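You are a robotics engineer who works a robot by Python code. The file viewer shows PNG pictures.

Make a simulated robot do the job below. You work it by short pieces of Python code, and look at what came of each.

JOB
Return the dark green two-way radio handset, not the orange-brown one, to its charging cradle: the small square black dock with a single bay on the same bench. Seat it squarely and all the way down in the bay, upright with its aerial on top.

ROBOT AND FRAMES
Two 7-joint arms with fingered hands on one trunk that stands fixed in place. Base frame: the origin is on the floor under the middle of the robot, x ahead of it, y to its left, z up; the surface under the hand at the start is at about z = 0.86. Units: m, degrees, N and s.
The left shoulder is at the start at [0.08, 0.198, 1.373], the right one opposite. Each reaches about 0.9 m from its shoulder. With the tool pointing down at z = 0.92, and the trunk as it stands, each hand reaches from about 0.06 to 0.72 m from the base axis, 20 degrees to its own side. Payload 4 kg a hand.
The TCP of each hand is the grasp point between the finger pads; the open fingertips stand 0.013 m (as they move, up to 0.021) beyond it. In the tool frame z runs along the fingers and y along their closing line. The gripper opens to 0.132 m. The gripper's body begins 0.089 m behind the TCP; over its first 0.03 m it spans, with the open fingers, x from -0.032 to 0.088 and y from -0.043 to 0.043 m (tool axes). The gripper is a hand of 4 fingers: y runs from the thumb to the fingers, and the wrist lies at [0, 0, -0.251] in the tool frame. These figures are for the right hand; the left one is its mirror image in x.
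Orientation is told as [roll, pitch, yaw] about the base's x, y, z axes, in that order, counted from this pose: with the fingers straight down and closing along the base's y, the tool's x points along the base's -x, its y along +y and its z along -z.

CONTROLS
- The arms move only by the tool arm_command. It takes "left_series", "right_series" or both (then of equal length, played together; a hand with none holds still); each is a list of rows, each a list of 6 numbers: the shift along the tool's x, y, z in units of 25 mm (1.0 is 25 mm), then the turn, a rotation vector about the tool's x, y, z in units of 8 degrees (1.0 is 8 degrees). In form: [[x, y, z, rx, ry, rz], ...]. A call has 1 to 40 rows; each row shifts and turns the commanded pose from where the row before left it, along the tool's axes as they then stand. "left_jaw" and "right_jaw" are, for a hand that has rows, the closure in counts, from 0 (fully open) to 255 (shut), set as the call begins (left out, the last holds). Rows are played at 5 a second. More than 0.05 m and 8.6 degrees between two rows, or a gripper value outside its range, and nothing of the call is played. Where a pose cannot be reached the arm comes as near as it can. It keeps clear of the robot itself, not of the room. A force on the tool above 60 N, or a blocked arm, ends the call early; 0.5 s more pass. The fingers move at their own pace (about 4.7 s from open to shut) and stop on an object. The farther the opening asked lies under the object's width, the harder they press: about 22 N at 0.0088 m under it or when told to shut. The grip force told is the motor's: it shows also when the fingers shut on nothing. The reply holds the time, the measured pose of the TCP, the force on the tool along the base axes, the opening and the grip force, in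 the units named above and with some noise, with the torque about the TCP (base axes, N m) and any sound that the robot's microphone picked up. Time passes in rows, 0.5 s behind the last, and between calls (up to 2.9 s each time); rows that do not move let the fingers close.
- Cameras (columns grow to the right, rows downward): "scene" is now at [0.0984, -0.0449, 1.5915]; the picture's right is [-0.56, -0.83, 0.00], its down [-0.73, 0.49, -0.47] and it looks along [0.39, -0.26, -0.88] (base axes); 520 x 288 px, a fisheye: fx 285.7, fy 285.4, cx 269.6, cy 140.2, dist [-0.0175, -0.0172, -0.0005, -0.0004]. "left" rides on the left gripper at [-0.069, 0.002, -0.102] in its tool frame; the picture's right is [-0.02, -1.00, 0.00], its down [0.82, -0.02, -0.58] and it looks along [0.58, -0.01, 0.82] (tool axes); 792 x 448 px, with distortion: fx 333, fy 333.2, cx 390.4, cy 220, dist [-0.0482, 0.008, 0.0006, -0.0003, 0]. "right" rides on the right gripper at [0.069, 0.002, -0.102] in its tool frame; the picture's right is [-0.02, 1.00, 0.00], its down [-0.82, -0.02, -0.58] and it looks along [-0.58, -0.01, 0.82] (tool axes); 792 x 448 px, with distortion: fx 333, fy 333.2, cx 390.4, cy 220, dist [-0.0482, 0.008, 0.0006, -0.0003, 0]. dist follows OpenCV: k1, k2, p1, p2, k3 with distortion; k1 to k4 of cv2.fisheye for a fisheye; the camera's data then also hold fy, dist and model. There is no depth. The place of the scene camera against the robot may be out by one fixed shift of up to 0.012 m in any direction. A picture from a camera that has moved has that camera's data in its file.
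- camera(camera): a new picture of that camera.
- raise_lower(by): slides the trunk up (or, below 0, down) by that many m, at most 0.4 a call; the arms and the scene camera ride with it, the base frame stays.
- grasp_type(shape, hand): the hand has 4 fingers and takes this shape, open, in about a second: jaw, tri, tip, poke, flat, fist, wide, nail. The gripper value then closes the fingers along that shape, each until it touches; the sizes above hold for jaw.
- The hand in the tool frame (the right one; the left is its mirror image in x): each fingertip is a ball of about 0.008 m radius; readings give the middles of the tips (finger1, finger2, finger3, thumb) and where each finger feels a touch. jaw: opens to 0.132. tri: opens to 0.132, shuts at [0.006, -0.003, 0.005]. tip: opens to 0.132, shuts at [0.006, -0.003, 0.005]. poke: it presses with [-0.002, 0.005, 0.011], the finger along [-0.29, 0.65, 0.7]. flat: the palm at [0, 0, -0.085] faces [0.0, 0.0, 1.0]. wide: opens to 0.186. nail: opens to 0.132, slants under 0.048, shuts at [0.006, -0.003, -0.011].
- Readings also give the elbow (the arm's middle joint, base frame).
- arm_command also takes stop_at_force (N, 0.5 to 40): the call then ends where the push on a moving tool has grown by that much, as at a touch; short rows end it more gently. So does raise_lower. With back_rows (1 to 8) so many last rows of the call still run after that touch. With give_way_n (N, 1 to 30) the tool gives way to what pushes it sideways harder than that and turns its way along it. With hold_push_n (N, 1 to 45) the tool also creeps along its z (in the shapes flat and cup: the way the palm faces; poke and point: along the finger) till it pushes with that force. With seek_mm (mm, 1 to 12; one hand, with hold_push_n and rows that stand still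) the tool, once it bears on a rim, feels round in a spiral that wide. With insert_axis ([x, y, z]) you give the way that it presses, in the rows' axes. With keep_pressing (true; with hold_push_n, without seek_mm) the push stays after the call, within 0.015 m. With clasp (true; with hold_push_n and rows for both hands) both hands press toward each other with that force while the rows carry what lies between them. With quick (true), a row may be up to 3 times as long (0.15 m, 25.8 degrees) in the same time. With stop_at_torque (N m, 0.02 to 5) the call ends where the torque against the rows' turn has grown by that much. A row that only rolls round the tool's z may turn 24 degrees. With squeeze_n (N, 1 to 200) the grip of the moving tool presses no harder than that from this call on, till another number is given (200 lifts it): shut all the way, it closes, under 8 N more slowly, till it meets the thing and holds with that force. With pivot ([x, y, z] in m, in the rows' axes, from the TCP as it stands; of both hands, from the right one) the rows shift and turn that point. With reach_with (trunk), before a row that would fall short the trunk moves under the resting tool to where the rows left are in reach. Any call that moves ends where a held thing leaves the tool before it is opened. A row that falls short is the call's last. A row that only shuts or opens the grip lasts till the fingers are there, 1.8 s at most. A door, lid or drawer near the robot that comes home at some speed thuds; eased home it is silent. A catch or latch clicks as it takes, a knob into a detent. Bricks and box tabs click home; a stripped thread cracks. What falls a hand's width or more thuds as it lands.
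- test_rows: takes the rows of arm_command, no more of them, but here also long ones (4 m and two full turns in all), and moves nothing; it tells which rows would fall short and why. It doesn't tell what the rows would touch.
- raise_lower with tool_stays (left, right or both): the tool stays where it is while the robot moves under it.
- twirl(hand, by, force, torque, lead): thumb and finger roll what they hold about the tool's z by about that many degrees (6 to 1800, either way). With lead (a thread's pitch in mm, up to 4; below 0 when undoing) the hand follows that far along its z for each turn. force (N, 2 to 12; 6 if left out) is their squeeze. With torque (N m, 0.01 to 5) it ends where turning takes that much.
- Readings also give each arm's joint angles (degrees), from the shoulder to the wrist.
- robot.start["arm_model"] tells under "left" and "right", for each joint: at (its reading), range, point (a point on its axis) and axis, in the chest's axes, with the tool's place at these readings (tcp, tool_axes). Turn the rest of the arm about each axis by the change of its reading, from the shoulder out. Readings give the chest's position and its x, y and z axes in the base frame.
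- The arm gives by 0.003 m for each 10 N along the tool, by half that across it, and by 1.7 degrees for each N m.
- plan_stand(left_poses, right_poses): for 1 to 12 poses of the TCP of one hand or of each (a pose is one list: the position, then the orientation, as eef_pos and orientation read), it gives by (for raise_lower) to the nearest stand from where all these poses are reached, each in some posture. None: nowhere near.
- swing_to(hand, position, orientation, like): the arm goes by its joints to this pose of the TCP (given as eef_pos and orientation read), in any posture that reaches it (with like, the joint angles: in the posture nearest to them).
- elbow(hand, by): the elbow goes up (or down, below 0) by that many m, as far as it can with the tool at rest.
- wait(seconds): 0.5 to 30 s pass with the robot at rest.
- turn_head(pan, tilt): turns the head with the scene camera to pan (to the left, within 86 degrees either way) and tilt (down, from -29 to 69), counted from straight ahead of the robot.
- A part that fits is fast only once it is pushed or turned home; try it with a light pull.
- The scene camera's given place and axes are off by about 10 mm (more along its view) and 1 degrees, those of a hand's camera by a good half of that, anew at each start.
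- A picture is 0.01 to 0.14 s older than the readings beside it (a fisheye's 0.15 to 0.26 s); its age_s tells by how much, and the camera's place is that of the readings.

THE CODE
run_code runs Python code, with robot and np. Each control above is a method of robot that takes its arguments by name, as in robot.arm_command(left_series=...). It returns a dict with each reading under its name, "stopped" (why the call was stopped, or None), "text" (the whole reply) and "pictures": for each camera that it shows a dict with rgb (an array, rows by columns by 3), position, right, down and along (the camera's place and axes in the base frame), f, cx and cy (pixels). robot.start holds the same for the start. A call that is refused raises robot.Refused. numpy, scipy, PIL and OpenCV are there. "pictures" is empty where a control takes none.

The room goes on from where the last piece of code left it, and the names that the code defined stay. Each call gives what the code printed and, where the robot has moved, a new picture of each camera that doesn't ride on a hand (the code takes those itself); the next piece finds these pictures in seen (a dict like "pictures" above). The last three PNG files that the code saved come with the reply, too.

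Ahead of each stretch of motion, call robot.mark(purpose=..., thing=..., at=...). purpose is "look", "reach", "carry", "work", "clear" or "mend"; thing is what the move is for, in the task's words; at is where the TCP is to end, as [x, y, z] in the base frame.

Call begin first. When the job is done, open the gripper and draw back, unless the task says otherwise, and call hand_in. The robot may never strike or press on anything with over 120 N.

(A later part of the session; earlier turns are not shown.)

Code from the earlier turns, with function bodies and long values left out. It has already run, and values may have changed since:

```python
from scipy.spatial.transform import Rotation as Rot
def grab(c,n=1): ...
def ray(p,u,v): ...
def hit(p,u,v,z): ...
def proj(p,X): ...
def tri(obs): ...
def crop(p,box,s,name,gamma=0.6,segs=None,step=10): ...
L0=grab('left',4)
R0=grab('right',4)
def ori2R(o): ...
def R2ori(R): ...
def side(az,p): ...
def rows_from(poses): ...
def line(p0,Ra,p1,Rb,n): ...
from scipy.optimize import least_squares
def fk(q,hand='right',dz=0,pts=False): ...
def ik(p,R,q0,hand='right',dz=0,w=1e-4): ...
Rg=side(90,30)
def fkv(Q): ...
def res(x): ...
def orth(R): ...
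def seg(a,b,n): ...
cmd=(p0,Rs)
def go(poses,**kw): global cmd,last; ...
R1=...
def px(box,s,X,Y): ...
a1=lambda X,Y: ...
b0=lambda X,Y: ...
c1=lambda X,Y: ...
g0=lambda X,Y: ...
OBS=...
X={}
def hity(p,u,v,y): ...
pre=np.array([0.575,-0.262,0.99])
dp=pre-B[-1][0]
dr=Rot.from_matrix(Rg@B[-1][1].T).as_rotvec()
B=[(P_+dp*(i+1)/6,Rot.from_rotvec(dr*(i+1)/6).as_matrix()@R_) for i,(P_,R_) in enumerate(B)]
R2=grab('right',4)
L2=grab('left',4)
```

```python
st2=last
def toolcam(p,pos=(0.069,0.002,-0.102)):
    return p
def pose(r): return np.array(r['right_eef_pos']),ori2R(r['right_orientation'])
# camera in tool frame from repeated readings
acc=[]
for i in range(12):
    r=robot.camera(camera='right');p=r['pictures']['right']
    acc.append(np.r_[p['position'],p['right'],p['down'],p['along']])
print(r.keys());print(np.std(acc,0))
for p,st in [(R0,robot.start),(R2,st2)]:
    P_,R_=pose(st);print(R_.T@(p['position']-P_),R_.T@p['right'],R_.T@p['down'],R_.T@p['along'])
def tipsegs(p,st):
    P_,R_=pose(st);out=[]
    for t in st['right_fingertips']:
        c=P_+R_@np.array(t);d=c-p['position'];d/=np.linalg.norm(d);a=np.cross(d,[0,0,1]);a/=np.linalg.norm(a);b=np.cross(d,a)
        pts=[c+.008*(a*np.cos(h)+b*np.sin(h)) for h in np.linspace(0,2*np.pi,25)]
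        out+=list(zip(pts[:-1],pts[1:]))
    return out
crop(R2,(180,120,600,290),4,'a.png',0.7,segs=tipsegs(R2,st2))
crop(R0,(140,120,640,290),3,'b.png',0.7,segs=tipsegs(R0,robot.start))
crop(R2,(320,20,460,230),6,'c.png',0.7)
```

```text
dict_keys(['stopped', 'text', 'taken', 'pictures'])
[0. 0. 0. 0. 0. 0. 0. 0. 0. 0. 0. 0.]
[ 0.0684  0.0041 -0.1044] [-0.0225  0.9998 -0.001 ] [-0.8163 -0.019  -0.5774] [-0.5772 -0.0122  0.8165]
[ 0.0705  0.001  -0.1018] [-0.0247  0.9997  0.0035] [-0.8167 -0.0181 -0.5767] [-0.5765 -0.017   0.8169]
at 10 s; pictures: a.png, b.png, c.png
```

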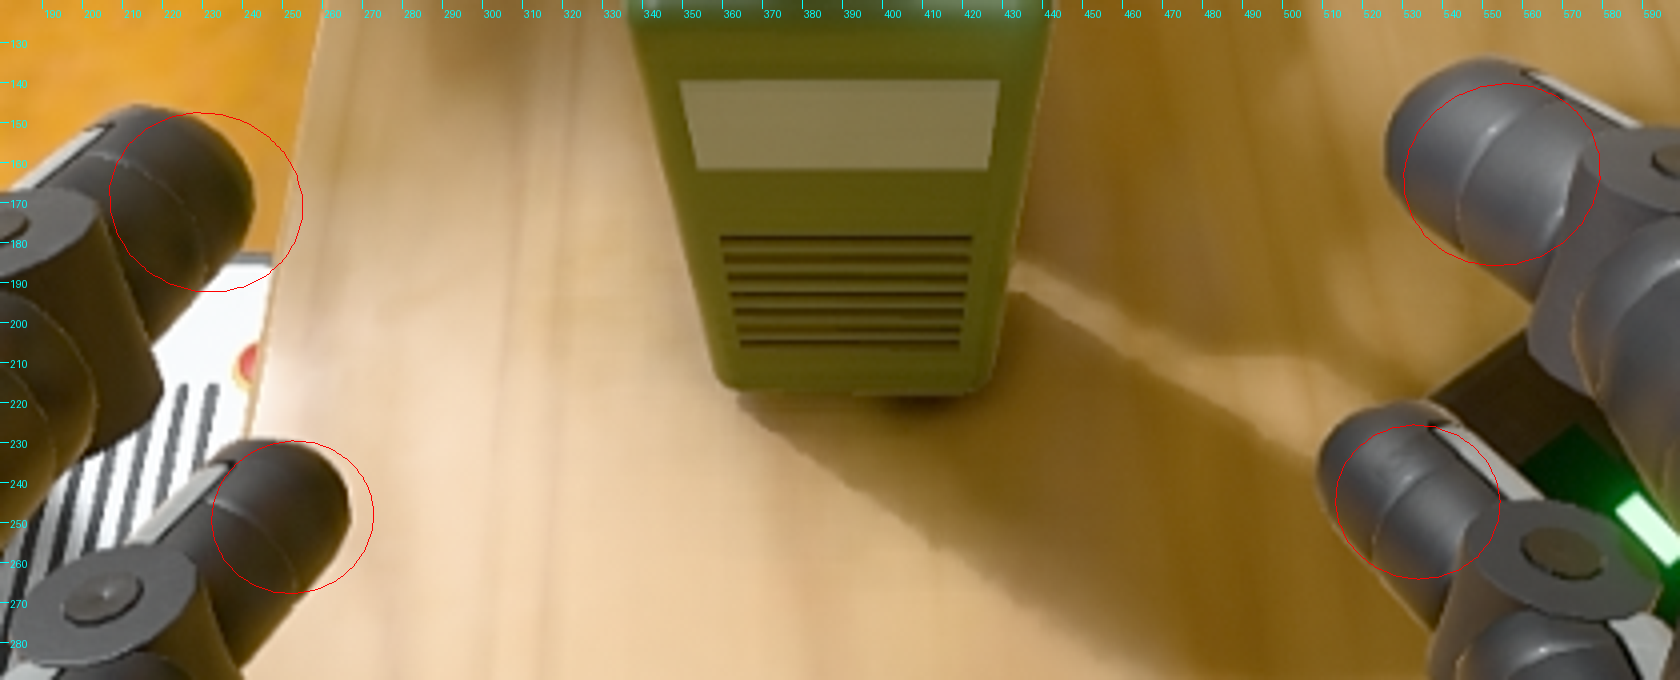

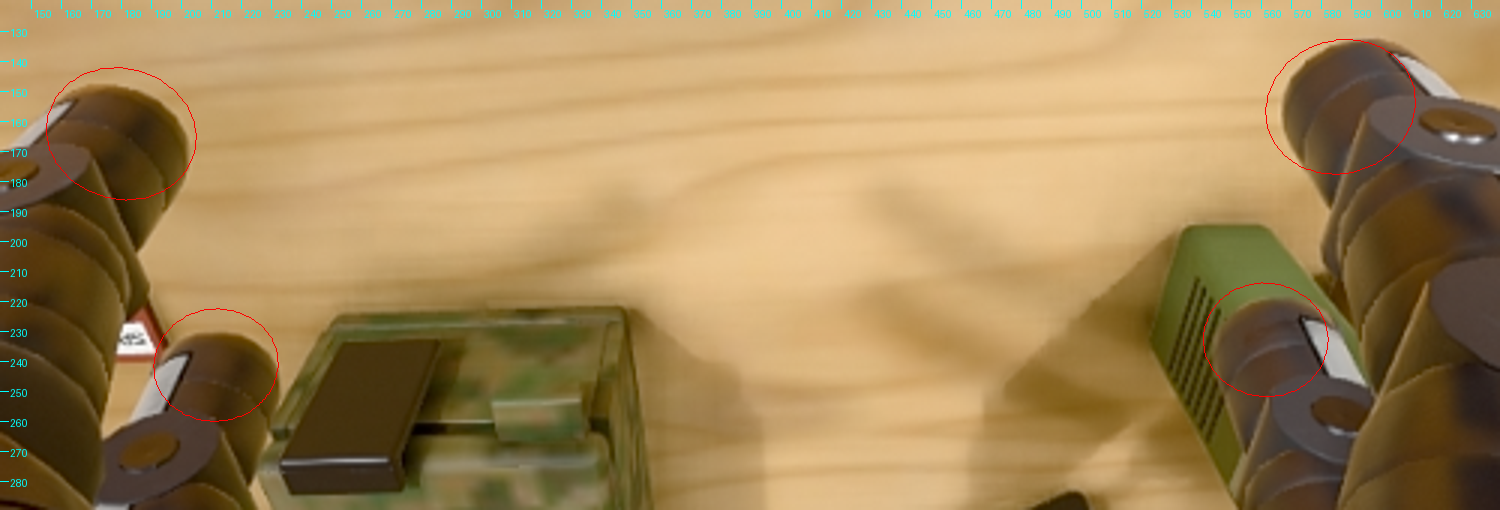

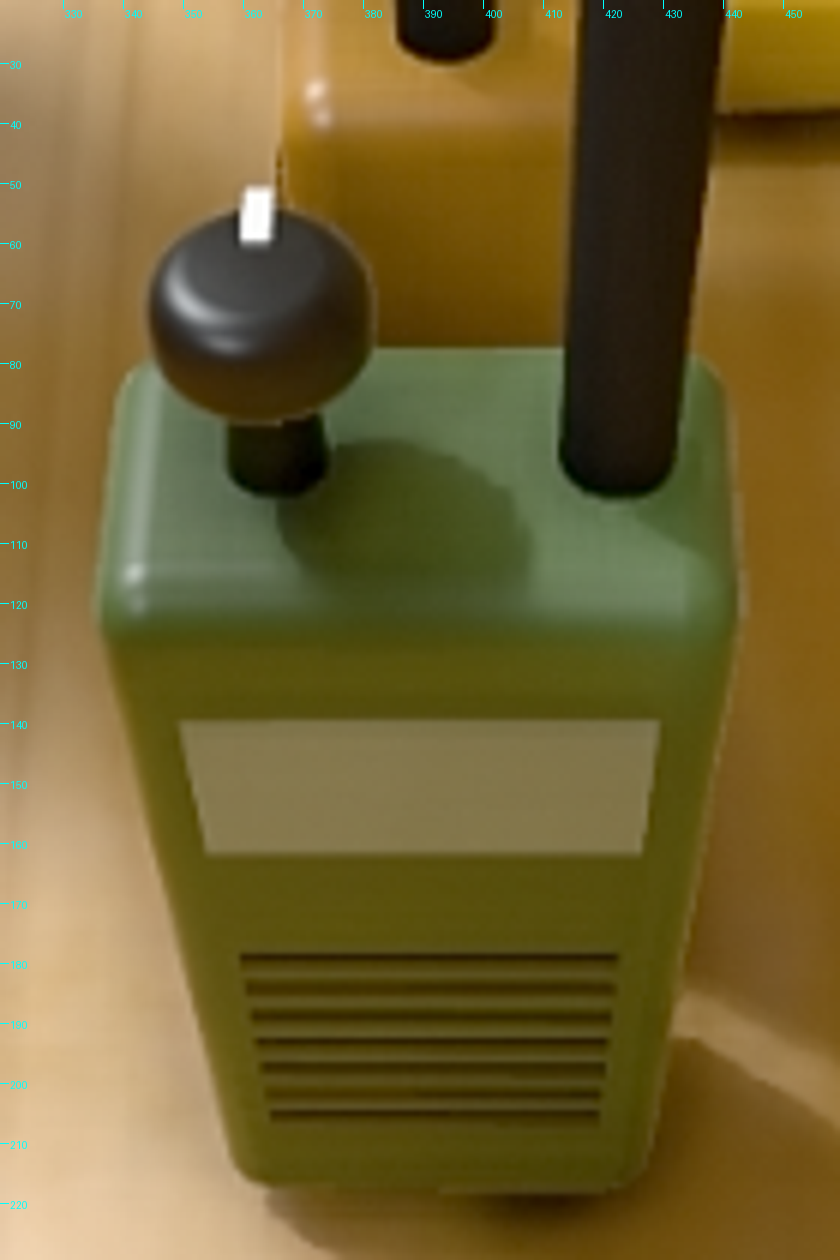

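```python
c2=lambda X,Y:px((320,20),6,X,Y); f2=lambda X,Y:px((0,0),2,X,Y)
tC=np.array([0.069,0.002,-0.102]);RC=orth(np.array([[-0.0236,0.9997,0.001],[-0.8165,-0.0186,-0.577],[-0.577,-0.0146,0.8167]]).T)
def camR(p): return orth(np.stack([p['right'],p['down'],p['along']],1))
def adj(p,m,n=np.zeros(6)):
    R=camR(p);d=m+n;q=dict(p);q['position']=p['position']+R@d[:3];R=R@Rot.from_rotvec(d[3:]).as_matrix()
    q['right'],q['down'],q['along']=R.T;return q
TC=dict(R2);TC['position']=tC;TC['right'],TC['down'],TC['along']=RC.T
tipobs=[]
for p,st,offs,w in [(R2,st2,[(-4.8,-6.3),(-4.8,-6),(-5.8,-.8),(-12,-2.3)],0.058),(R0,robot.start,[(5.7,0),(4,5),(0,8),(-2.7,5.7)],0.074)]:
    P_,R_=pose(st)
    for t,o in zip(st['right_fingertips'],offs):
        tipobs.append((np.array([np.sign(t[0])*.018,np.sign(t[1])*w,.005]),proj(p,P_+R_@np.array(t))[0]+o))
V=[R0,R1,R2]
def Rz(a): return Rot.from_euler('z',a,degrees=True).as_matrix()
names=['dx','dy','dz','da','dw','dd','ledx','ledy','ledz','rx','ry','rz','ra','rt','dispw','d1','d2','gw','g1','g2','aer','top','rw']
init=dict(dx=.745,dy=-.225,dz=.918,da=33,dw=.037,dd=.026,ledx=-.04,ledy=.0075,ledz=-.03,rx=.575,ry=-.183,rz=.86,ra=0,rt=.016,dispw=.021,d1=.1,d2=.08,gw=.02,g1=.06,g2=.025,aer=.016,top=.115,rw=.027)
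def model(v):
    D=lambda x,y,z:np.array([v['dx'],v['dy'],v['dz']])+Rz(v['da'])@[x,y,z]
    G=lambda x,y,z:np.array([v['rx'],v['ry'],v['rz']])+Rz(v['ra'])@[x,y,z]
    t=-v['rt']
    return dict(FL=D(-v['dd'],v['dw'],0),BL=D(v['dd'],v['dw'],0),BR=D(v['dd'],-v['dw'],0),FR=D(-v['dd'],-v['dw'],0),
     ledL=D(v['ledx'],v['ledy'],v['ledz']),ledR=D(v['ledx'],-v['ledy'],v['ledz']),
     dTL=G(-v['dispw'],t,v['d1']),dTR=G(v['dispw'],t,v['d1']),dBL=G(-v['dispw'],t,v['d2']),dBR=G(v['dispw'],t,v['d2']),
     gTL=G(-v['gw'],t,v['g1']),gTR=G(v['gw'],t,v['g1']),gBL=G(-v['gw'],t,v['g2']),gBR=G(v['gw'],t,v['g2']),
     aer=G(v['aer'],0,v['top']),fL=G(-v['rw']+.001,t+.001,.001),fR=G(v['rw']-.001,t+.001,.001),fBL=G(-v['rw']+.001,-t-.001,.001),
     tL=G(-v['rw'],t+.003,v['top']-.003),tR=G(v['rw'],t+.003,v['top']-.003))
O=[('FL',1,a1(228,335),.5),('FL',0,b0(882,563),.5),('BL',1,a1(379,62),.5),('BL',0,b0(1042,770),.5),('BL',2,f2(1296,306),.8),
('BR',1,a1(973,178),.5),('BR',0,b0(510,962),.5),('BR',2,f2(1488,469),.8),('FR',1,a1(880,480),.5),('FR',0,b0(328,772),.5),
('ledL',1,a1(432,655),.4),('ledL',0,b0(553,394),.4),('ledL',2,f2(1185,504),.7),('ledR',1,a1(558,687),.4),('ledR',0,b0(441,440),.4),
('gBR',1,c1(680,949),.6),('gBR',0,g0(600,315),.8),('gBR',2,c2(600,1114),.5),('gTR',1,c1(628,846),.6),('gTR',0,g0(664,435),.8),('gTR',2,c2(619,958),.5),
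('gBL',0,g0(648,161),.8),('gBL',2,c2(270,1114),.5),('gTL',2,c2(240,958),.5),
('dTL',2,c2(179,720),.4),('dTR',2,c2(660,720),.4),('dBL',2,c2(206,855),.4),('dBR',2,c2(641,855),.4),
('dTR',1,c1(563,701),.4),('dBR',1,c1(602,774),.4),('dBL',1,c1(382,882),.4),
('aer',2,c2(617,452),1),('aer',1,c1(478,597),2),('fL',0,(533.5,194.5),1),('fBL',0,(562,194.5),1),('fR',0,(522.5,233),1),
('fR',1,c1(730,988),1),('fL',1,c1(520,1100),1),('fL',2,c2(238,1188),1),('fR',2,c2(645,1191),1),('tL',2,c2(95,615),1.5),('tR',2,c2(746,615),1.5)]
free={'obase':[(1,c1(327,478)),(2,c2(446,35))]}
def bres(x):
    v=dict(zip(names,x[:len(names)]));m=x[len(names):len(names)+6];n=x[len(names)+6:].reshape(-1,6)
    M=model(v);C=[adj(p,m,k) for p,k in zip(V,n)];r=[]
    for k,i,uv,s in O: r+=list((proj(C[i],M[k])[0]-uv)/s)
    T=adj(TC,m)
    for t,uv in tipobs: r+=list((proj(T,t)[0]-uv)/3)
    r+=list(m/np.r_[[.004]*3,[.009]*3]);r+=list((n/np.r_[[.0008]*3,[.002]*3]).ravel())
    return np.array(r)
s=least_squares(bres,np.r_[[init[k] for k in names],np.zeros(6+18)],x_scale='jac')
v=dict(zip(names,s.x));mnt=s.x[len(names):len(names)+6];nz=s.x[len(names)+6:].reshape(-1,6)
sd=np.sqrt(np.diag(np.linalg.inv(s.jac.T@s.jac)))
print(s.cost,len(s.fun));print({k:(round(float(v[k]),4),round(float(e),4)) for k,e in zip(names,sd)});print(mnt,sd[len(names):len(names)+6]);print(nz);print(s.fun.round(1))
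```

```text
14.24636818986926 124
{'dx': (0.7524, 0.0022), 'dy': (-0.2222, 0.0016), 'dz': (0.9127, 0.0021), 'da': (32.7078, 0.3555), 'dw': (0.0376, 0.0004), 'dd': (0.0269, 0.0004), 'ledx': (-0.0412, 0.0011), 'ledy': (0.0078, 0.0002), 'ledz': (-0.0298, 0.001), 'rx': (0.5751, 0.0008), 'ry': (-0.183, 0.0014), 'rz': (0.8634, 0.0019), 'ra': (-1.8666, 0.3749), 'rt': (0.0167, 0.0005), 'dispw': (0.021, 0.0002), 'd1': (0.0987, 0.001), 'd2': (0.0786, 0.0009), 'gw': (0.0199, 0.0002), 'g1': (0.0597, 0.0008), 'g2': (0.0242, 0.0008), 'aer': (0.0169, 0.0005), 'top': (0.1127, 0.0012), 'rw': (0.0271, 0.0003)}
[0.0016 0.0004 0.0008 0.0047 0.0007 0.008 ] [0.0006 0.0006 0.0007 0.0029 0.0028 0.004 ]
[[ 0.     -0.0002  0.0003  0.0009 -0.0002 -0.0002]
 [ 0.0005  0.     -0.0001  0.0004  0.0005  0.0002]
 [-0.0004 -0.0004 -0.0002 -0.0006 -0.0002 -0.0003]]
[-0.2 -0.8 -0.2 -0.6  0.  -0.4 -0.6  0.  -0.3 -0.1  0.4  0.   0.5 -0.2
 -0.1 -0.  -0.2  0.4  0.1  0.4 -0.6 -0.2 -0.2 -0.1  0.7  0.6  0.4  0.2
  0.4 -0.2 -0.  -0.8  0.1  0.5 -0.1  0.6  0.1 -1.  -0.3 -0.8 -0.3  0.1
  0.   0.1  0.4  0.4 -0.2  0.1  0.   0.4 -0.4 -0.3  0.4 -0.4  0.5 -0.7
  0.8 -0.5 -0.   1.9 -0.5 -0.3 -0.2  0.8  0.7  0.3 -0.1 -0.   0.8  0.
 -0.4  1.3  0.4  0.1 -0.6  0.9  0.5  0.3 -1.3  0.  -0.3 -0.7 -0.5 -1.1
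 -0.4  0.6 -0.4  0.2  0.2 -0.4  0.2  0.1  0.6  0.8  0.3  0.2 -0.5 -0.5
 -0.2  0.   0.4  0.1  0.2  0.5  0.1  0.9  0.  -0.3  0.4  0.4 -0.1 -0.1
  0.6  0.  -0.1  0.2  0.3  0.1 -0.5 -0.5 -0.3 -0.3 -0.1 -0.1]
at 10 s; pictures: none, as the robot has not moved
```

```python
Rg=side(90+v['ra'],26)
pg=np.array([v['rx'],v['ry'],v['rz']+0.076])-0.005*Rg[:,2]
Rp=side(v['da'],26)
def ease(pa,Ra,pb,Rb,n):
    rv=Rot.from_matrix(Ra.T@Rb).as_rotvec();ts=np.linspace(0,1,n+1)[1:];ts=.5*ts+.5*(3*ts**2-2*ts**3)
    return [(pa+(pb-pa)*t,Ra@Rot.from_rotvec(rv*t).as_matrix()) for t in ts]
C_=ease(*cmd,pg,Rg,7)
tr=robot.test_rows(right_series=rows_from([cmd]+C_+[(pg+[0,0,.07],Rg),(np.array([.749,-.224,1.01]),Rp),(np.array([.749,-.224,.955]),Rp)]))['text'];print(tr)
if tr.startswith('every'):
    robot.mark(purpose='reach',thing='dark green two-way radio handset',at=pg.round(4).tolist())
    st3=go(C_,right_jaw=100)
    R3=grab('right',4);crop(R3,(0,0,792,448),2,'r.png',0.7,step=50)
    L3=grab('left',4);crop(L3,(440,40,792,300),4,'l.png',0.7,step=50)
```

```text
every row is in reach
right fingertips at the last pose, as now bent (base frame): [[0.789, -0.264, 0.97], [0.776, -0.272, 0.938], [0.713, -0.174, 0.938], [0.726, -0.166, 0.97]]
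clock: 11.4
right_eef_pos: [0.5734, -0.1858, 0.9437]
right_orientation: [0.3, 63.9, -91.5]
right_wrist_force: [-0.1, -1.0, -0.2]
right_torque: [0.02, -0.02, -0.02]
right_gripper_width: 0.0792
right_gripper_force: 0.0
right_shape: jaw
right_fingertips: [[0.0183, 0.0486, 0.0049], [-0.0182, 0.0483, 0.0052], [-0.0185, -0.0466, 0.0048], [0.0179, -0.0476, 0.0049]]
right_joint angles: [23.7, 28.6, 35.8, 7.8, 102.0, -125.2, 17.7]
right_elbow: [0.3077, -0.2991, 1.1856]
right joints allow a turn about the tool's z of: [150.0, -200.0]
trunk travel left (down, up): [-0.782, 0.058]
chest position: [0.0052, -0.0003, 1.3698]
cmd [ 0.575  -0.1875  0.9416] [  0.      64.     -91.8666]
at 11 s; pictures: scene, r.png, l.png
```

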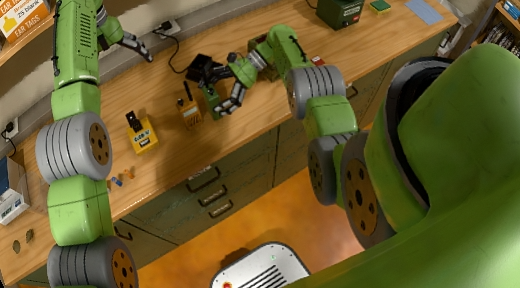

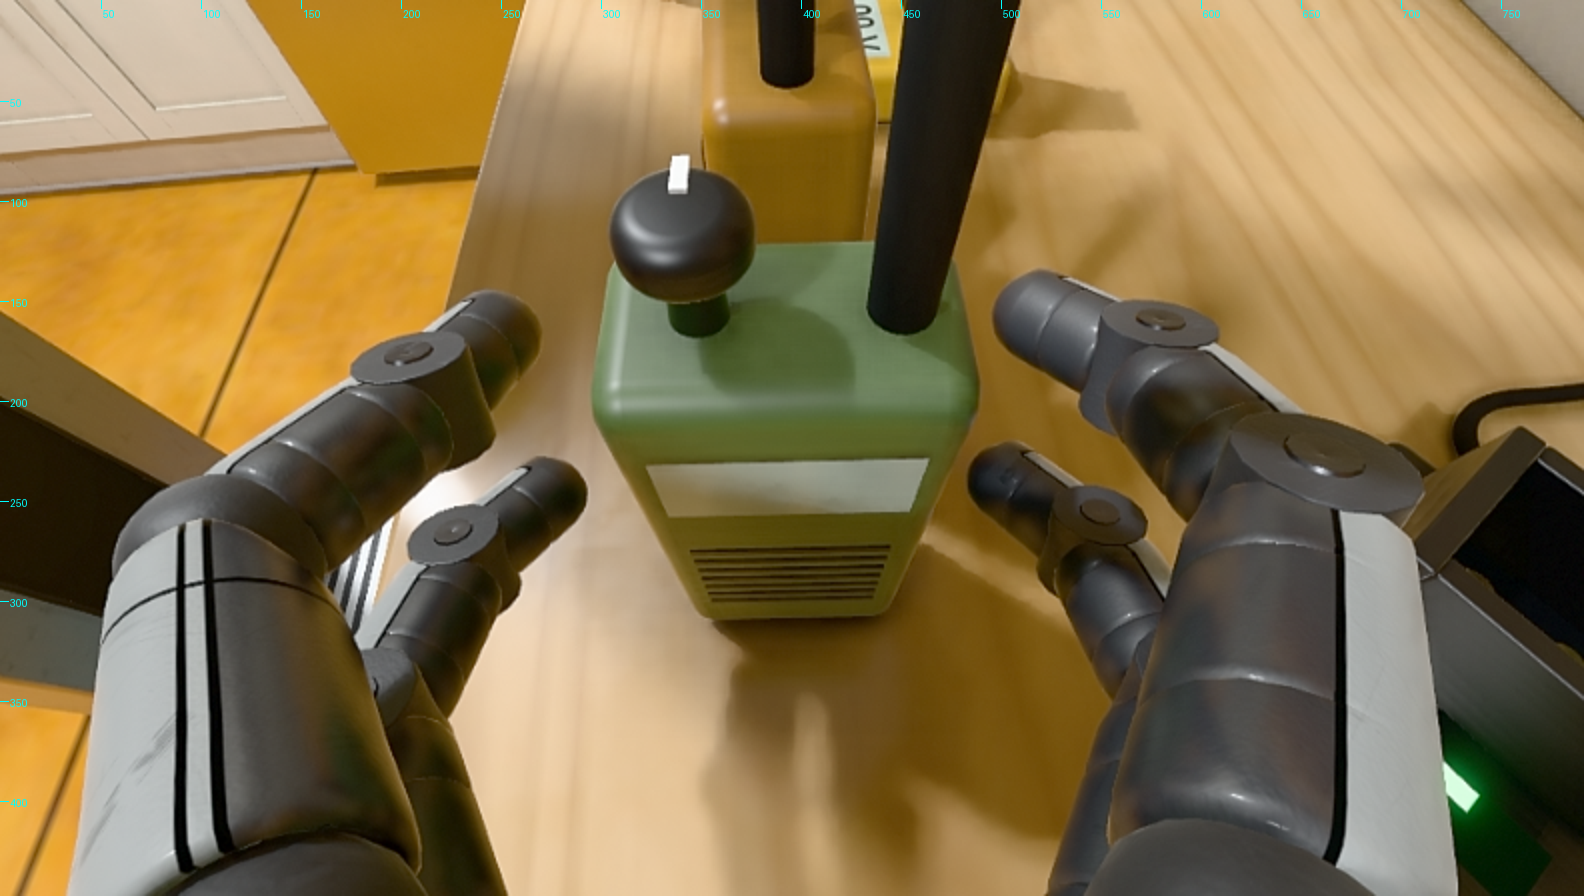

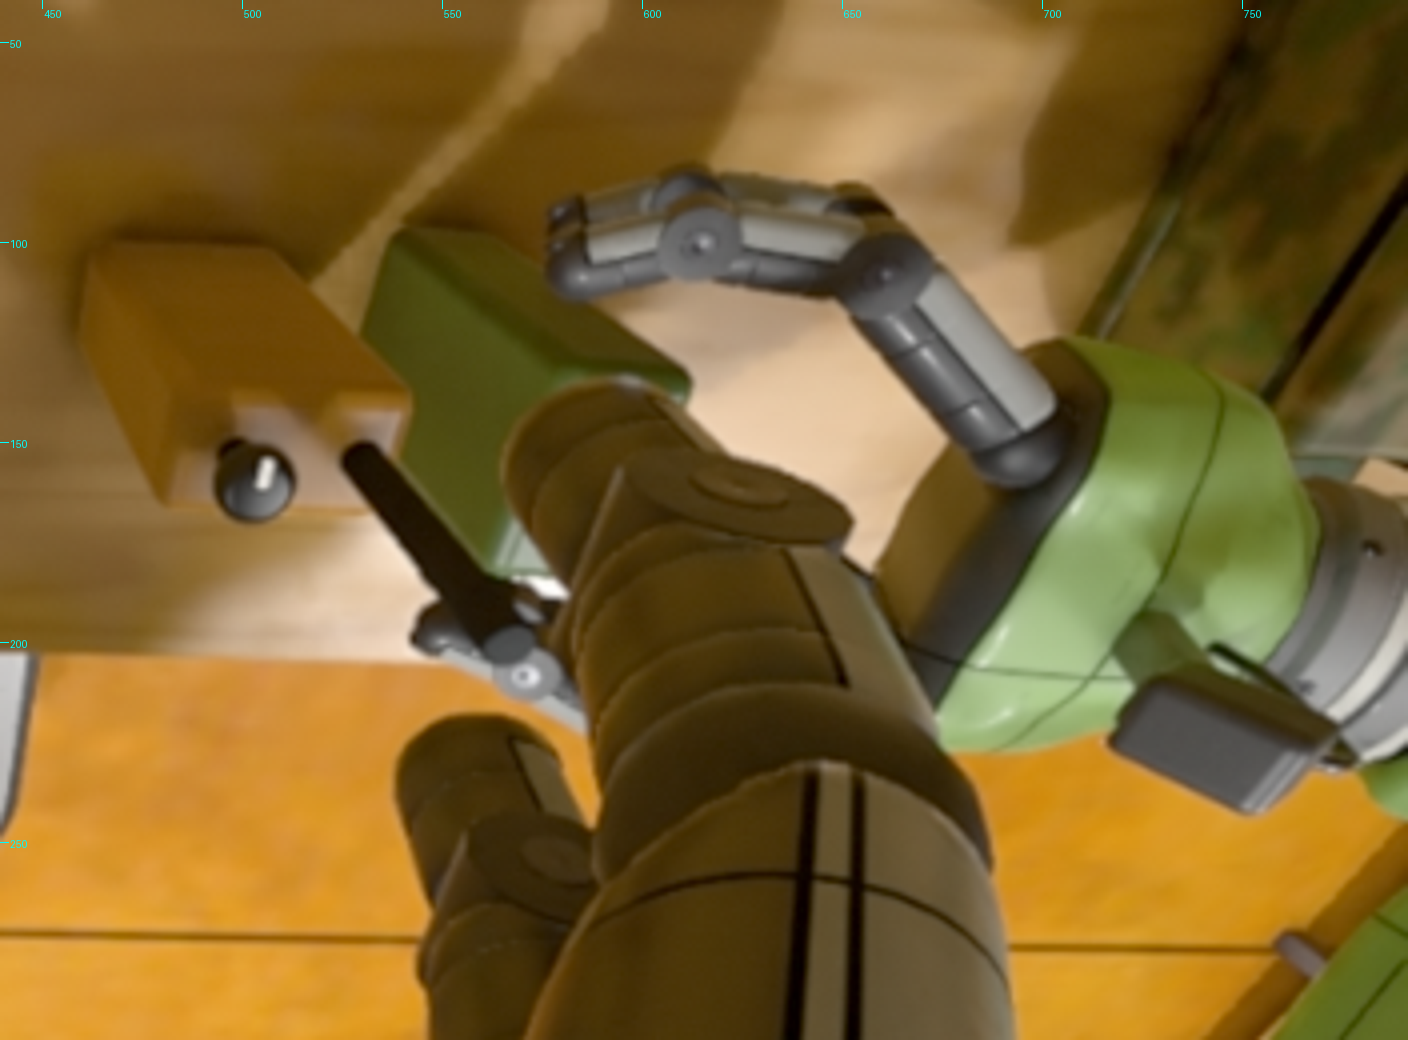

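```python
crop(R3,(285,130,500,320),6,'c.png',0.7)
def radio_pts(v):
    w=dict(v);w.update(rx=0,ry=0,rz=0,ra=0);return model(w)
def radio_in_tool(obs,show=True):
    M=radio_pts(v);T=adj(TC,mnt)
    R0_=Rg.T@Rz(v['ra']);t0=Rg.T@(np.array([v['rx'],v['ry'],v['rz']])-pg)
    def f(x):
        R=R0_@Rot.from_rotvec(x[3:]).as_matrix()
        return np.concatenate([(proj(T,t0+x[:3]+R@M[k])[0]-uv)/s for k,uv,s in obs])
    s=least_squares(f,np.zeros(6),x_scale='jac');R=R0_@Rot.from_rotvec(s.x[3:]).as_matrix();t=t0+s.x[:3]
    print('rot dev (radio axes, deg)',np.degrees(s.x[3:]).round(2),'tips mid in radio frame',R.T@([0,0,.005]-t),'res',s.fun.round(1))
    return t,R
o3=[('dTL',f2(646,465),.6),('dTR',f2(929,458),.6),('dBL',f2(670,517),.6),('dBR',f2(909,512),.6),('gTL',f2(690,550),.7),('gTR',f2(890,546),.7),('gBL',f2(710,601),.7),('gBR',f2(874,598),.7),('aer',f2(903,309),1.5),('tL',f2(592,400),2),('tR',f2(979,390),2)]
radio_in_tool(o3)
```

```text
rot dev (radio axes, deg) [ 0.02  0.14 -0.16] tips mid in radio frame [-0.003   0.0037  0.0787] res [ 0.2 -0.9 -0.1 -0.5 -0.6 -0.9  0.2 -1.1  0.7  1.6 -0.1  1.4  1.  -0.2
 -1.1 -0.4 -0.3 -0.2 -0.9  2.2  1.3  2.4]
at 11 s; pictures: c.png
```

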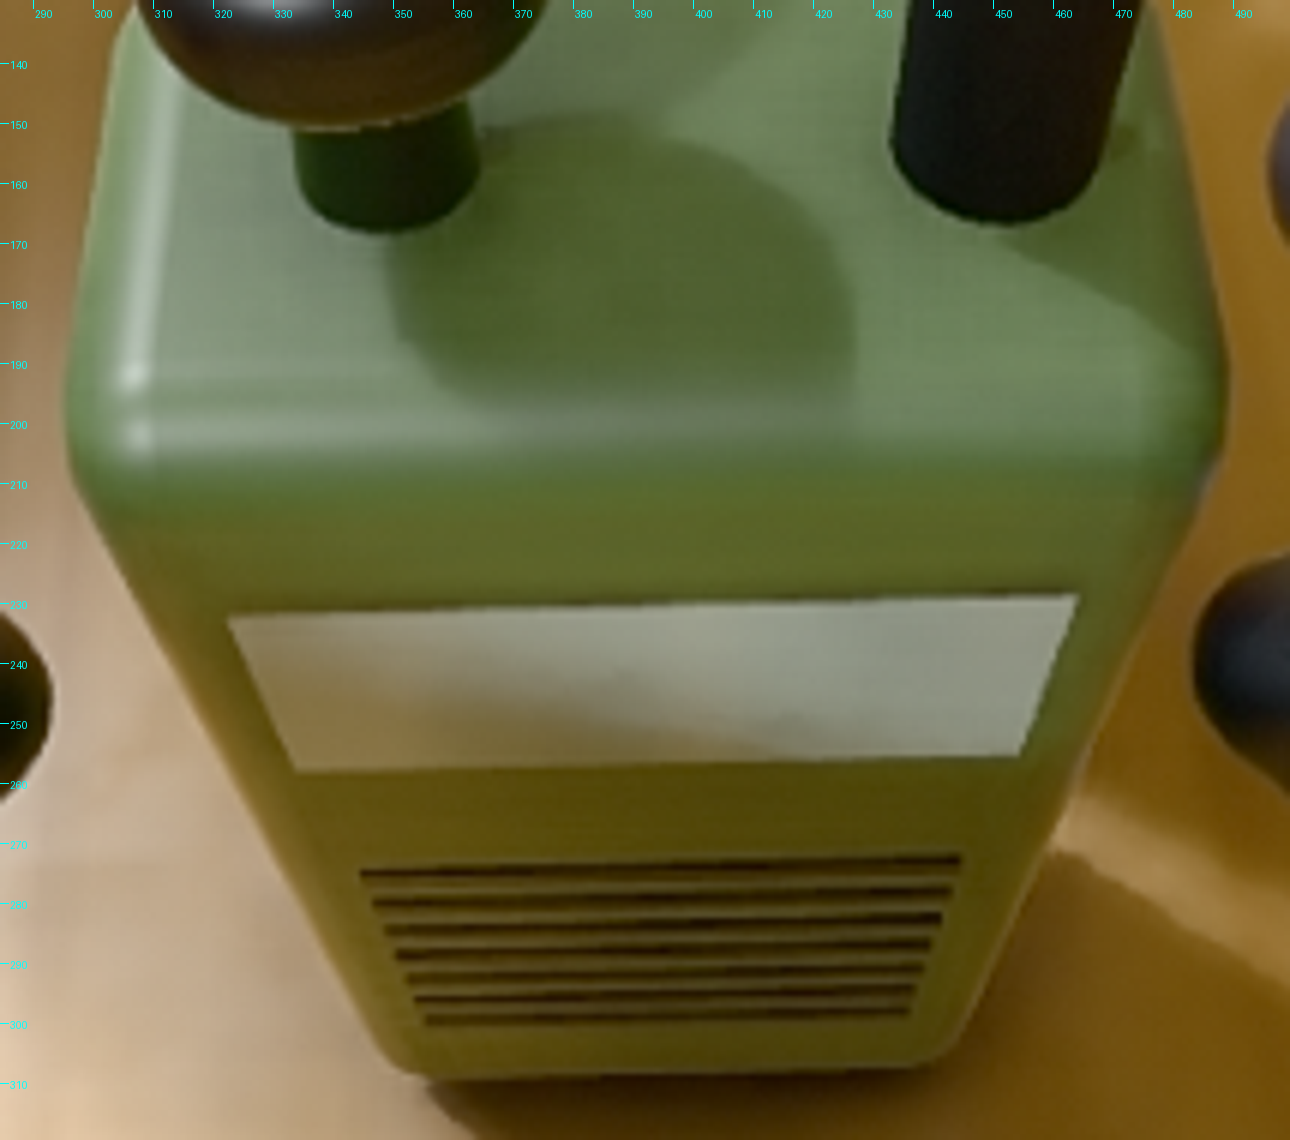

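```python
def tool_from_cam(p):
    R=camR(p)@RC.T;return p['position']-R@tC,R
for p in (R0,R1,R2,R3):
    a,b=tool_from_cam(p);print(a,R2ori(b))
cmd=(cmd[0]+[-0.002,0.002,0.002],cmd[1])
pg2=cmd[0]+[0.0028,-0.0032,0]
robot.mark(purpose='reach',thing='dark green two-way radio handset',at=pg2.round(4).tolist())
st4=go([(pg2,Rg)]*7,right_jaw=255,squeeze_n=20)
R4=grab('right',4);crop(R4,(0,0,792,448),2,'r.png',0.7,step=50);crop(R4,(285,130,500,320),6,'c.png',0.7)
L4=grab('left',4);crop(L4,(440,40,792,300),4,'l.png',0.7,step=50)
```

```text
[ 0.4364 -0.3466  1.0593] [ 0.1182 -0.1221 -0.1371]
[ 0.6217 -0.3244  1.0285] [  -6.9291   75.22   -131.3608]
[ 0.5733 -0.2583  0.992 ] [ -0.0376  60.226  -90.0163]
[ 0.5736 -0.1841  0.9429] [  0.3315  63.8498 -91.5809]
clock: 13.4
right_eef_pos: [0.5744, -0.1885, 0.9426]
right_orientation: [0.1, 64.1, -91.8]
right_wrist_force: [-0.7, 0.6, 0.3]
right_mean force: [-0.22, 0.24, 0.06]
right_torque: [0.03, 0.01, -0.01]
right_gripper_width: 0.0497
right_gripper_force: 20.1
right_shape: jaw
right_fingertips: [[0.0179, 0.0329, 0.005], [-0.0175, 0.0334, 0.0047], [-0.0176, -0.0331, 0.0051], [0.0184, -0.0322, 0.0057]]
right_touch: [[0.0174, 0.0279, 0.005], [-0.018, 0.0286, 0.0054], [-0.0181, -0.0274, 0.0049], [0.0175, -0.0284, 0.0053]]
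right_joint angles: [23.9, 30.1, 34.2, 7.9, 102.1, -125.6, 17.9]
right_elbow: [0.3132, -0.2993, 1.1854]
right joints allow a turn about the tool's z of: [150.0, -200.0]
trunk travel left (down, up): [-0.781, 0.059]
chest position: [0.0043, -0.0015, 1.3681]
cmd [ 0.5758 -0.1887  0.9436] [  0.      64.     -91.8666]
at 13 s; pictures: scene, r.png, c.png, l.png
```

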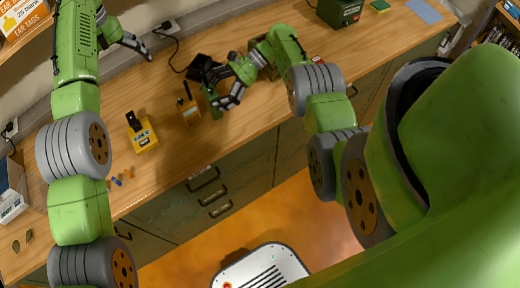

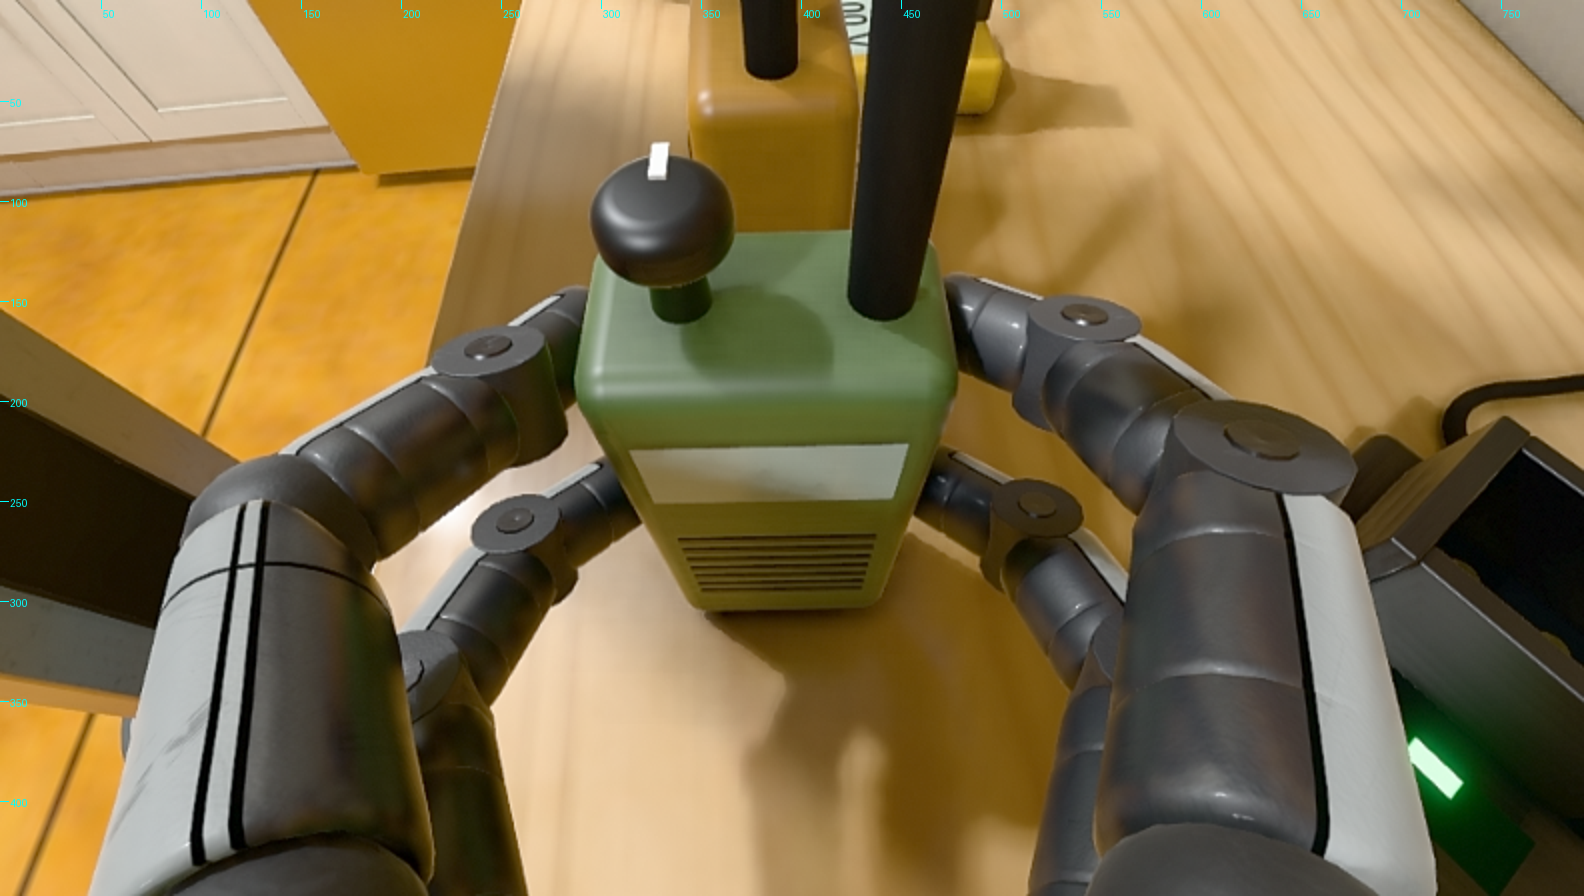

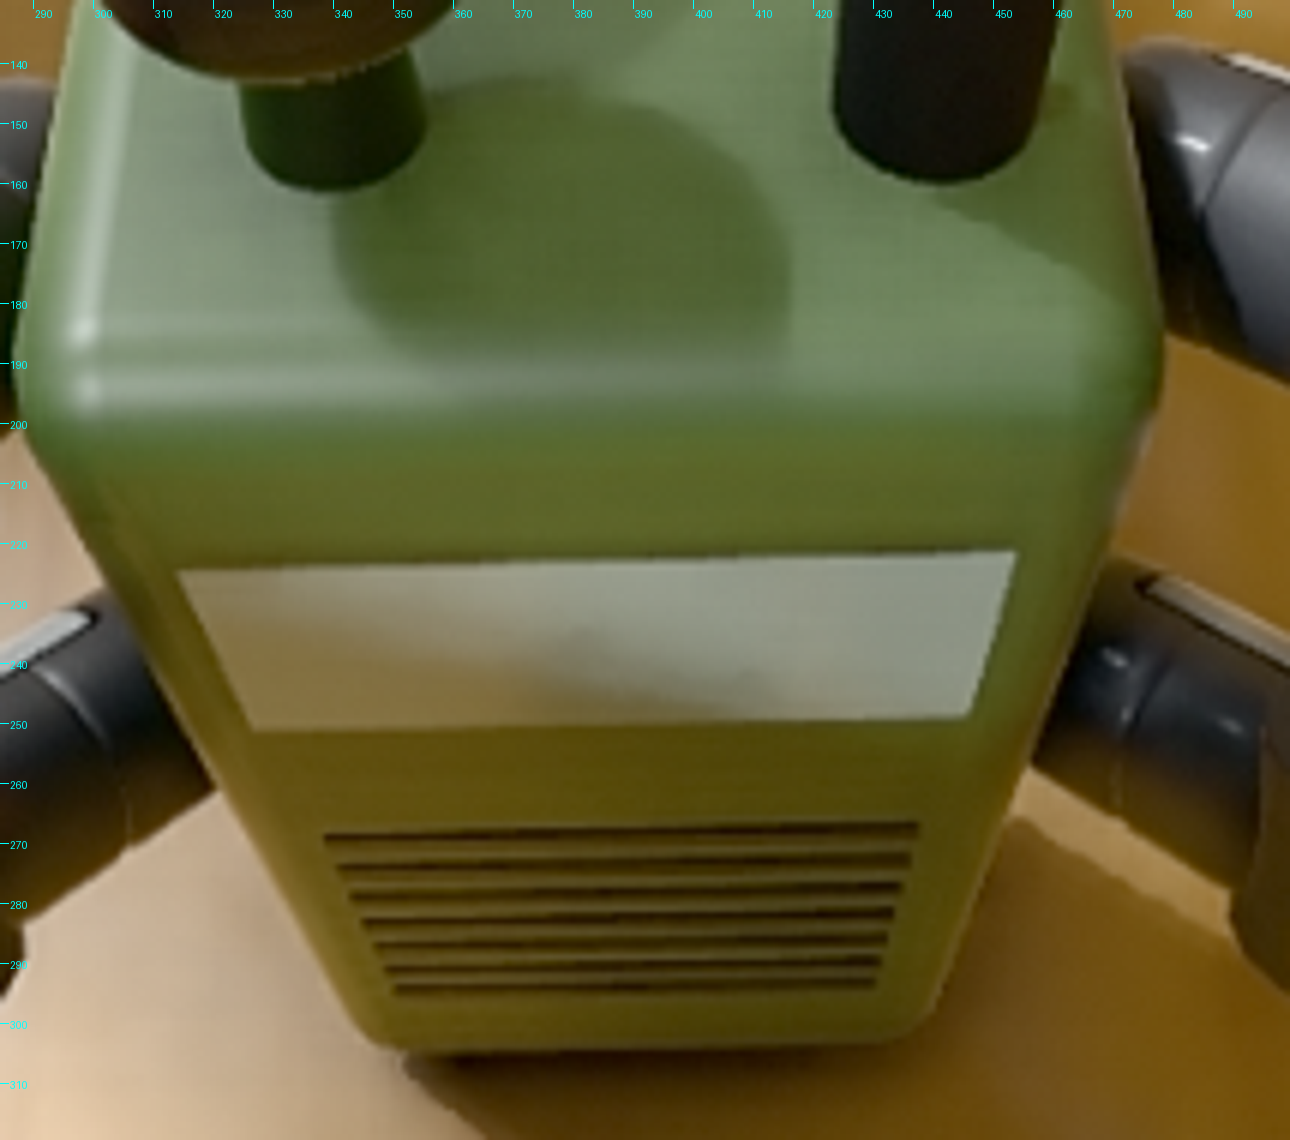

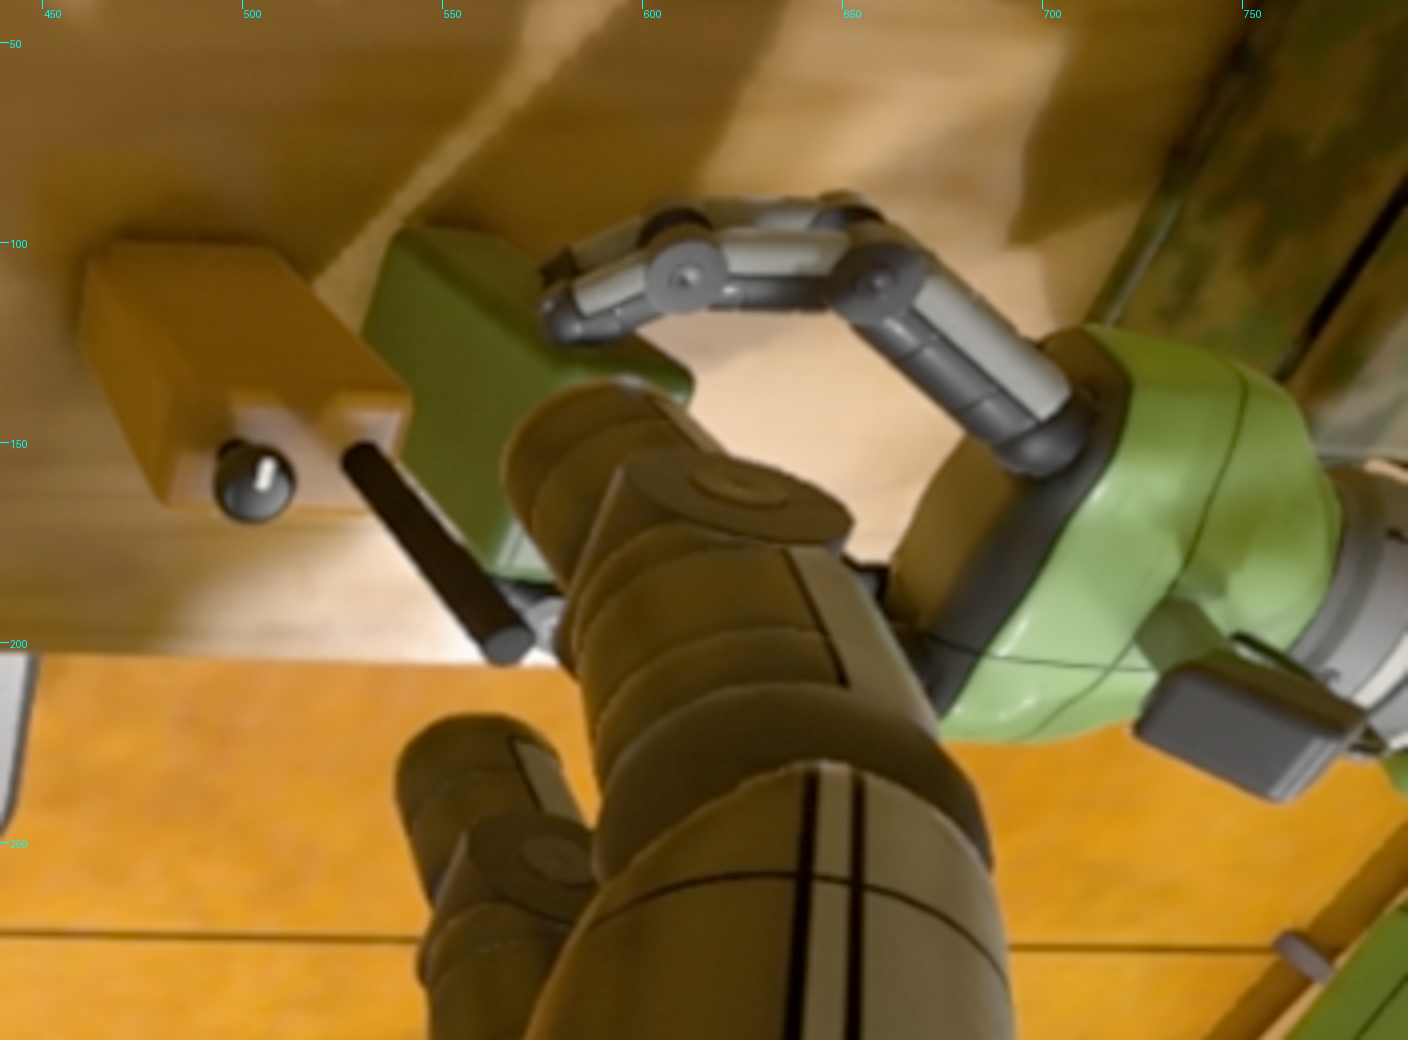

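```python
c4=lambda X,Y:px((285,130),6,X,Y)
o3=[('dTL',c4(227,618),.5),('dTR',c4(1078,594),.5),('dBL',c4(296,772),.5),('dBR',c4(1018,755),.5),('gTL',c4(360,874),.6),('gTR',c4(961,860),.6),('gBL',c4(424,1021),.6),('gBR',c4(909,1010),.6),('aer',c4(1000,145),1.2),('tL',c4(65,430),3),('tR',c4(1230,395),3),('fL',c4(396,1081),1.2),('fR',c4(944,1066),1.2)]
o4=[('dTL',c4(177,571),.5),('dTR',c4(1017,551),.5),('dBL',c4(253,731),.5),('dBR',c4(969,716),.5),('gTL',c4(324,838),.6),('gTR',c4(919,826),.6),('gBL',c4(394,990),.6),('gBR',c4(875,982),.6),('aer',c4(940,105),1.2),('tL',c4(14,385),3),('tR',c4(1165,355),3),('fL',c4(370,1053),1.2),('fR',c4(916,1043),1.2)]
V=[R0,R1,R2,R3,R4]
O+=[(k,3,uv,s) for k,uv,s in o3]+[(k,4,uv,s*2) for k,uv,s in o4]
O+=[('BL',3,f2(1522,426),1),('BL',4,f2(1507,416),1),('ledL',4,f2(1434,768),.8)]
def bundle():
    global v,mnt,nz
    s=least_squares(bres,np.r_[[v[k] for k in names],mnt,np.zeros(6*len(V))],x_scale='jac')
    v=dict(zip(names,s.x));mnt=s.x[len(names):len(names)+6];nz=s.x[len(names)+6:].reshape(-1,6)
    sd=np.sqrt(np.diag(np.linalg.inv(s.jac.T@s.jac)))
    print(s.cost,len(s.fun));print({k:(round(float(v[k]),4),round(float(e),4)) for k,e in zip(names,sd)});print(mnt);print(nz)
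bundle()
tR,RR=radio_in_tool(o4)
print('radio axes in base',Rg@RR, tool_from_cam(R4)[0])
Rp=side(v['da'],26)
ph=np.array([v['dx'],v['dy'],v['dz']+0.016])-Rp@tR
print(ph)
pa=cmd[0];ctrl=np.array([pa,pa+[0,-0.005,0.10],ph+[-0.07,-0.003,0.035],ph])
n=16;D_=[]
for t in np.linspace(0,1,n+1)[1:]:
    t=.4*t+.6*(3*t*t-2*t**3)
    P_=np.array([(1-t)**3,3*t*(1-t)**2,3*t*t*(1-t),t**3])@ctrl
    u=np.clip((t-.12)/.85,0,1);u=.6*u+.4*(3*u*u-2*u**3)
    az=88.1334+(v['da']-88.1334)*u
    D_.append((P_,side(az,26)));print((P_+D_[-1][1]@tR).round(3),round(az))
tr=robot.test_rows(right_series=rows_from([cmd]+D_+[(ph-[0,0,.06],Rp)]))['text'];print(tr)
if tr.startswith('every') and abs(v['dz']-0.913)<0.005:
    robot.mark(purpose='carry',thing='dark green two-way radio handset',at=(ph-[0,0,.046]).round(4).tolist())
    st5=go(D_)
    R5=grab('right',4);crop(R5,(0,0,792,448),2,'r.png',0.7,step=50);crop(R5,(290,200,490,400),6,'c.png',0.55)
    L5=grab('left',4);crop(L5,(440,0,792,260),4,'l.png',0.7,step=50)
```

```text
272.59098120979047 194
{'dx': (0.7481, 0.0014), 'dy': (-0.2254, 0.001), 'dz': (0.9165, 0.0013), 'da': (34.091, 0.2901), 'dw': (0.0372, 0.0003), 'dd': (0.0259, 0.0003), 'ledx': (-0.0491, 0.0008), 'ledy': (0.0066, 0.0002), 'ledz': (-0.0184, 0.0007), 'rx': (0.5751, 0.0006), 'ry': (-0.1862, 0.0009), 'rz': (0.8667, 0.0014), 'ra': (-1.9551, 0.2715), 'rt': (0.0159, 0.0004), 'dispw': (0.0206, 0.0001), 'd1': (0.0963, 0.0008), 'd2': (0.0767, 0.0007), 'gw': (0.0195, 0.0001), 'g1': (0.0587, 0.0007), 'g2': (0.0238, 0.0007), 'aer': (0.0167, 0.0003), 'top': (0.1107, 0.0009), 'rw': (0.0263, 0.0003)}
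[ 0.0016  0.0014  0.0014  0.008  -0.0022  0.0079]
[[-0.0005  0.0014 -0.0007 -0.0033 -0.0023 -0.0016]
 [ 0.0004  0.0001  0.0013  0.0001  0.0005 -0.0007]
 [-0.0003  0.0002 -0.0007 -0.0018  0.0016  0.0018]
 [-0.0011 -0.0002 -0.0014 -0.0015  0.001   0.0013]
 [-0.      0.0001  0.0024  0.0056 -0.0024 -0.0011]]
rot dev (radio axes, deg) [ 0.34  0.07 -0.12] tips mid in radio frame [-0.      0.0033  0.075 ] res [-0.  -0.2  0.   0.1  0.3 -0.3 -0.1 -0.4 -0.1  0.4 -0.1  0.3 -0.   0.2
  0.3 -0.1 -0.2  0.1 -0.6  0.7  0.4  0.7 -0.7 -0.1  0.3 -0.2]
radio axes in base [[ 0.9993  0.0363  0.0011]
 [-0.0363  0.9993 -0.006 ]
 [-0.0013  0.0059  1.    ]] [ 0.5753 -0.1878  0.944 ]
[ 0.7468 -0.2264  1.0098]
[ 0.576 -0.188  0.876] 88
[ 0.577 -0.189  0.887] 88
[ 0.581 -0.19   0.901] 88
[ 0.586 -0.193  0.914] 85
[ 0.595 -0.196  0.926] 81
[ 0.606 -0.2    0.937] 76
[ 0.62  -0.205  0.945] 71
[ 0.636 -0.209  0.95 ] 65
[ 0.653 -0.213  0.953] 58
[ 0.671 -0.217  0.953] 52
[ 0.688 -0.221  0.952] 47
[ 0.705 -0.223  0.948] 42
[ 0.719 -0.225  0.944] 39
[ 0.732 -0.225  0.94 ] 36
[ 0.741 -0.226  0.936] 34
[ 0.748 -0.225  0.933] 34
every row is in reach
right fingertips at the last pose, as now bent (base frame): [[0.776, -0.246, 0.963], [0.763, -0.255, 0.931], [0.726, -0.201, 0.931], [0.739, -0.193, 0.963]]
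clock: 17.7
right_eef_pos: [0.7478, -0.2261, 1.0098]
right_orientation: [-0.2, 64.2, -146.0]
right_wrist_force: [-1.0, 0.0, -3.2]
right_torque: [0.02, 0.0, 0.0]
right_gripper_width: 0.0497
right_gripper_force: 20.2
right_shape: jaw
right_fingertips: [[0.0179, 0.0329, 0.005], [-0.0175, 0.0334, 0.0047], [-0.0176, -0.0331, 0.0051], [0.0184, -0.0322, 0.0057]]
right_touch: [[0.0183, 0.0284, 0.0048], [-0.0186, 0.0278, 0.0049], [-0.0181, -0.0276, 0.005], [0.0178, -0.0285, 0.005]]
right_joint angles: [17.9, 11.6, 45.8, 34.4, 75.9, -67.3, 39.0]
right_elbow: [0.2661, -0.2559, 1.1475]
right joints allow a turn about the tool's z of: [140.0, -220.0]
trunk travel left (down, up): [-0.781, 0.059]
chest position: [0.0061, -0.001, 1.3718]
cmd [ 0.7468 -0.2264  1.0098] [   0.      64.    -145.909]
at 18 s; pictures: scene, r.png, c.png, l.png
```

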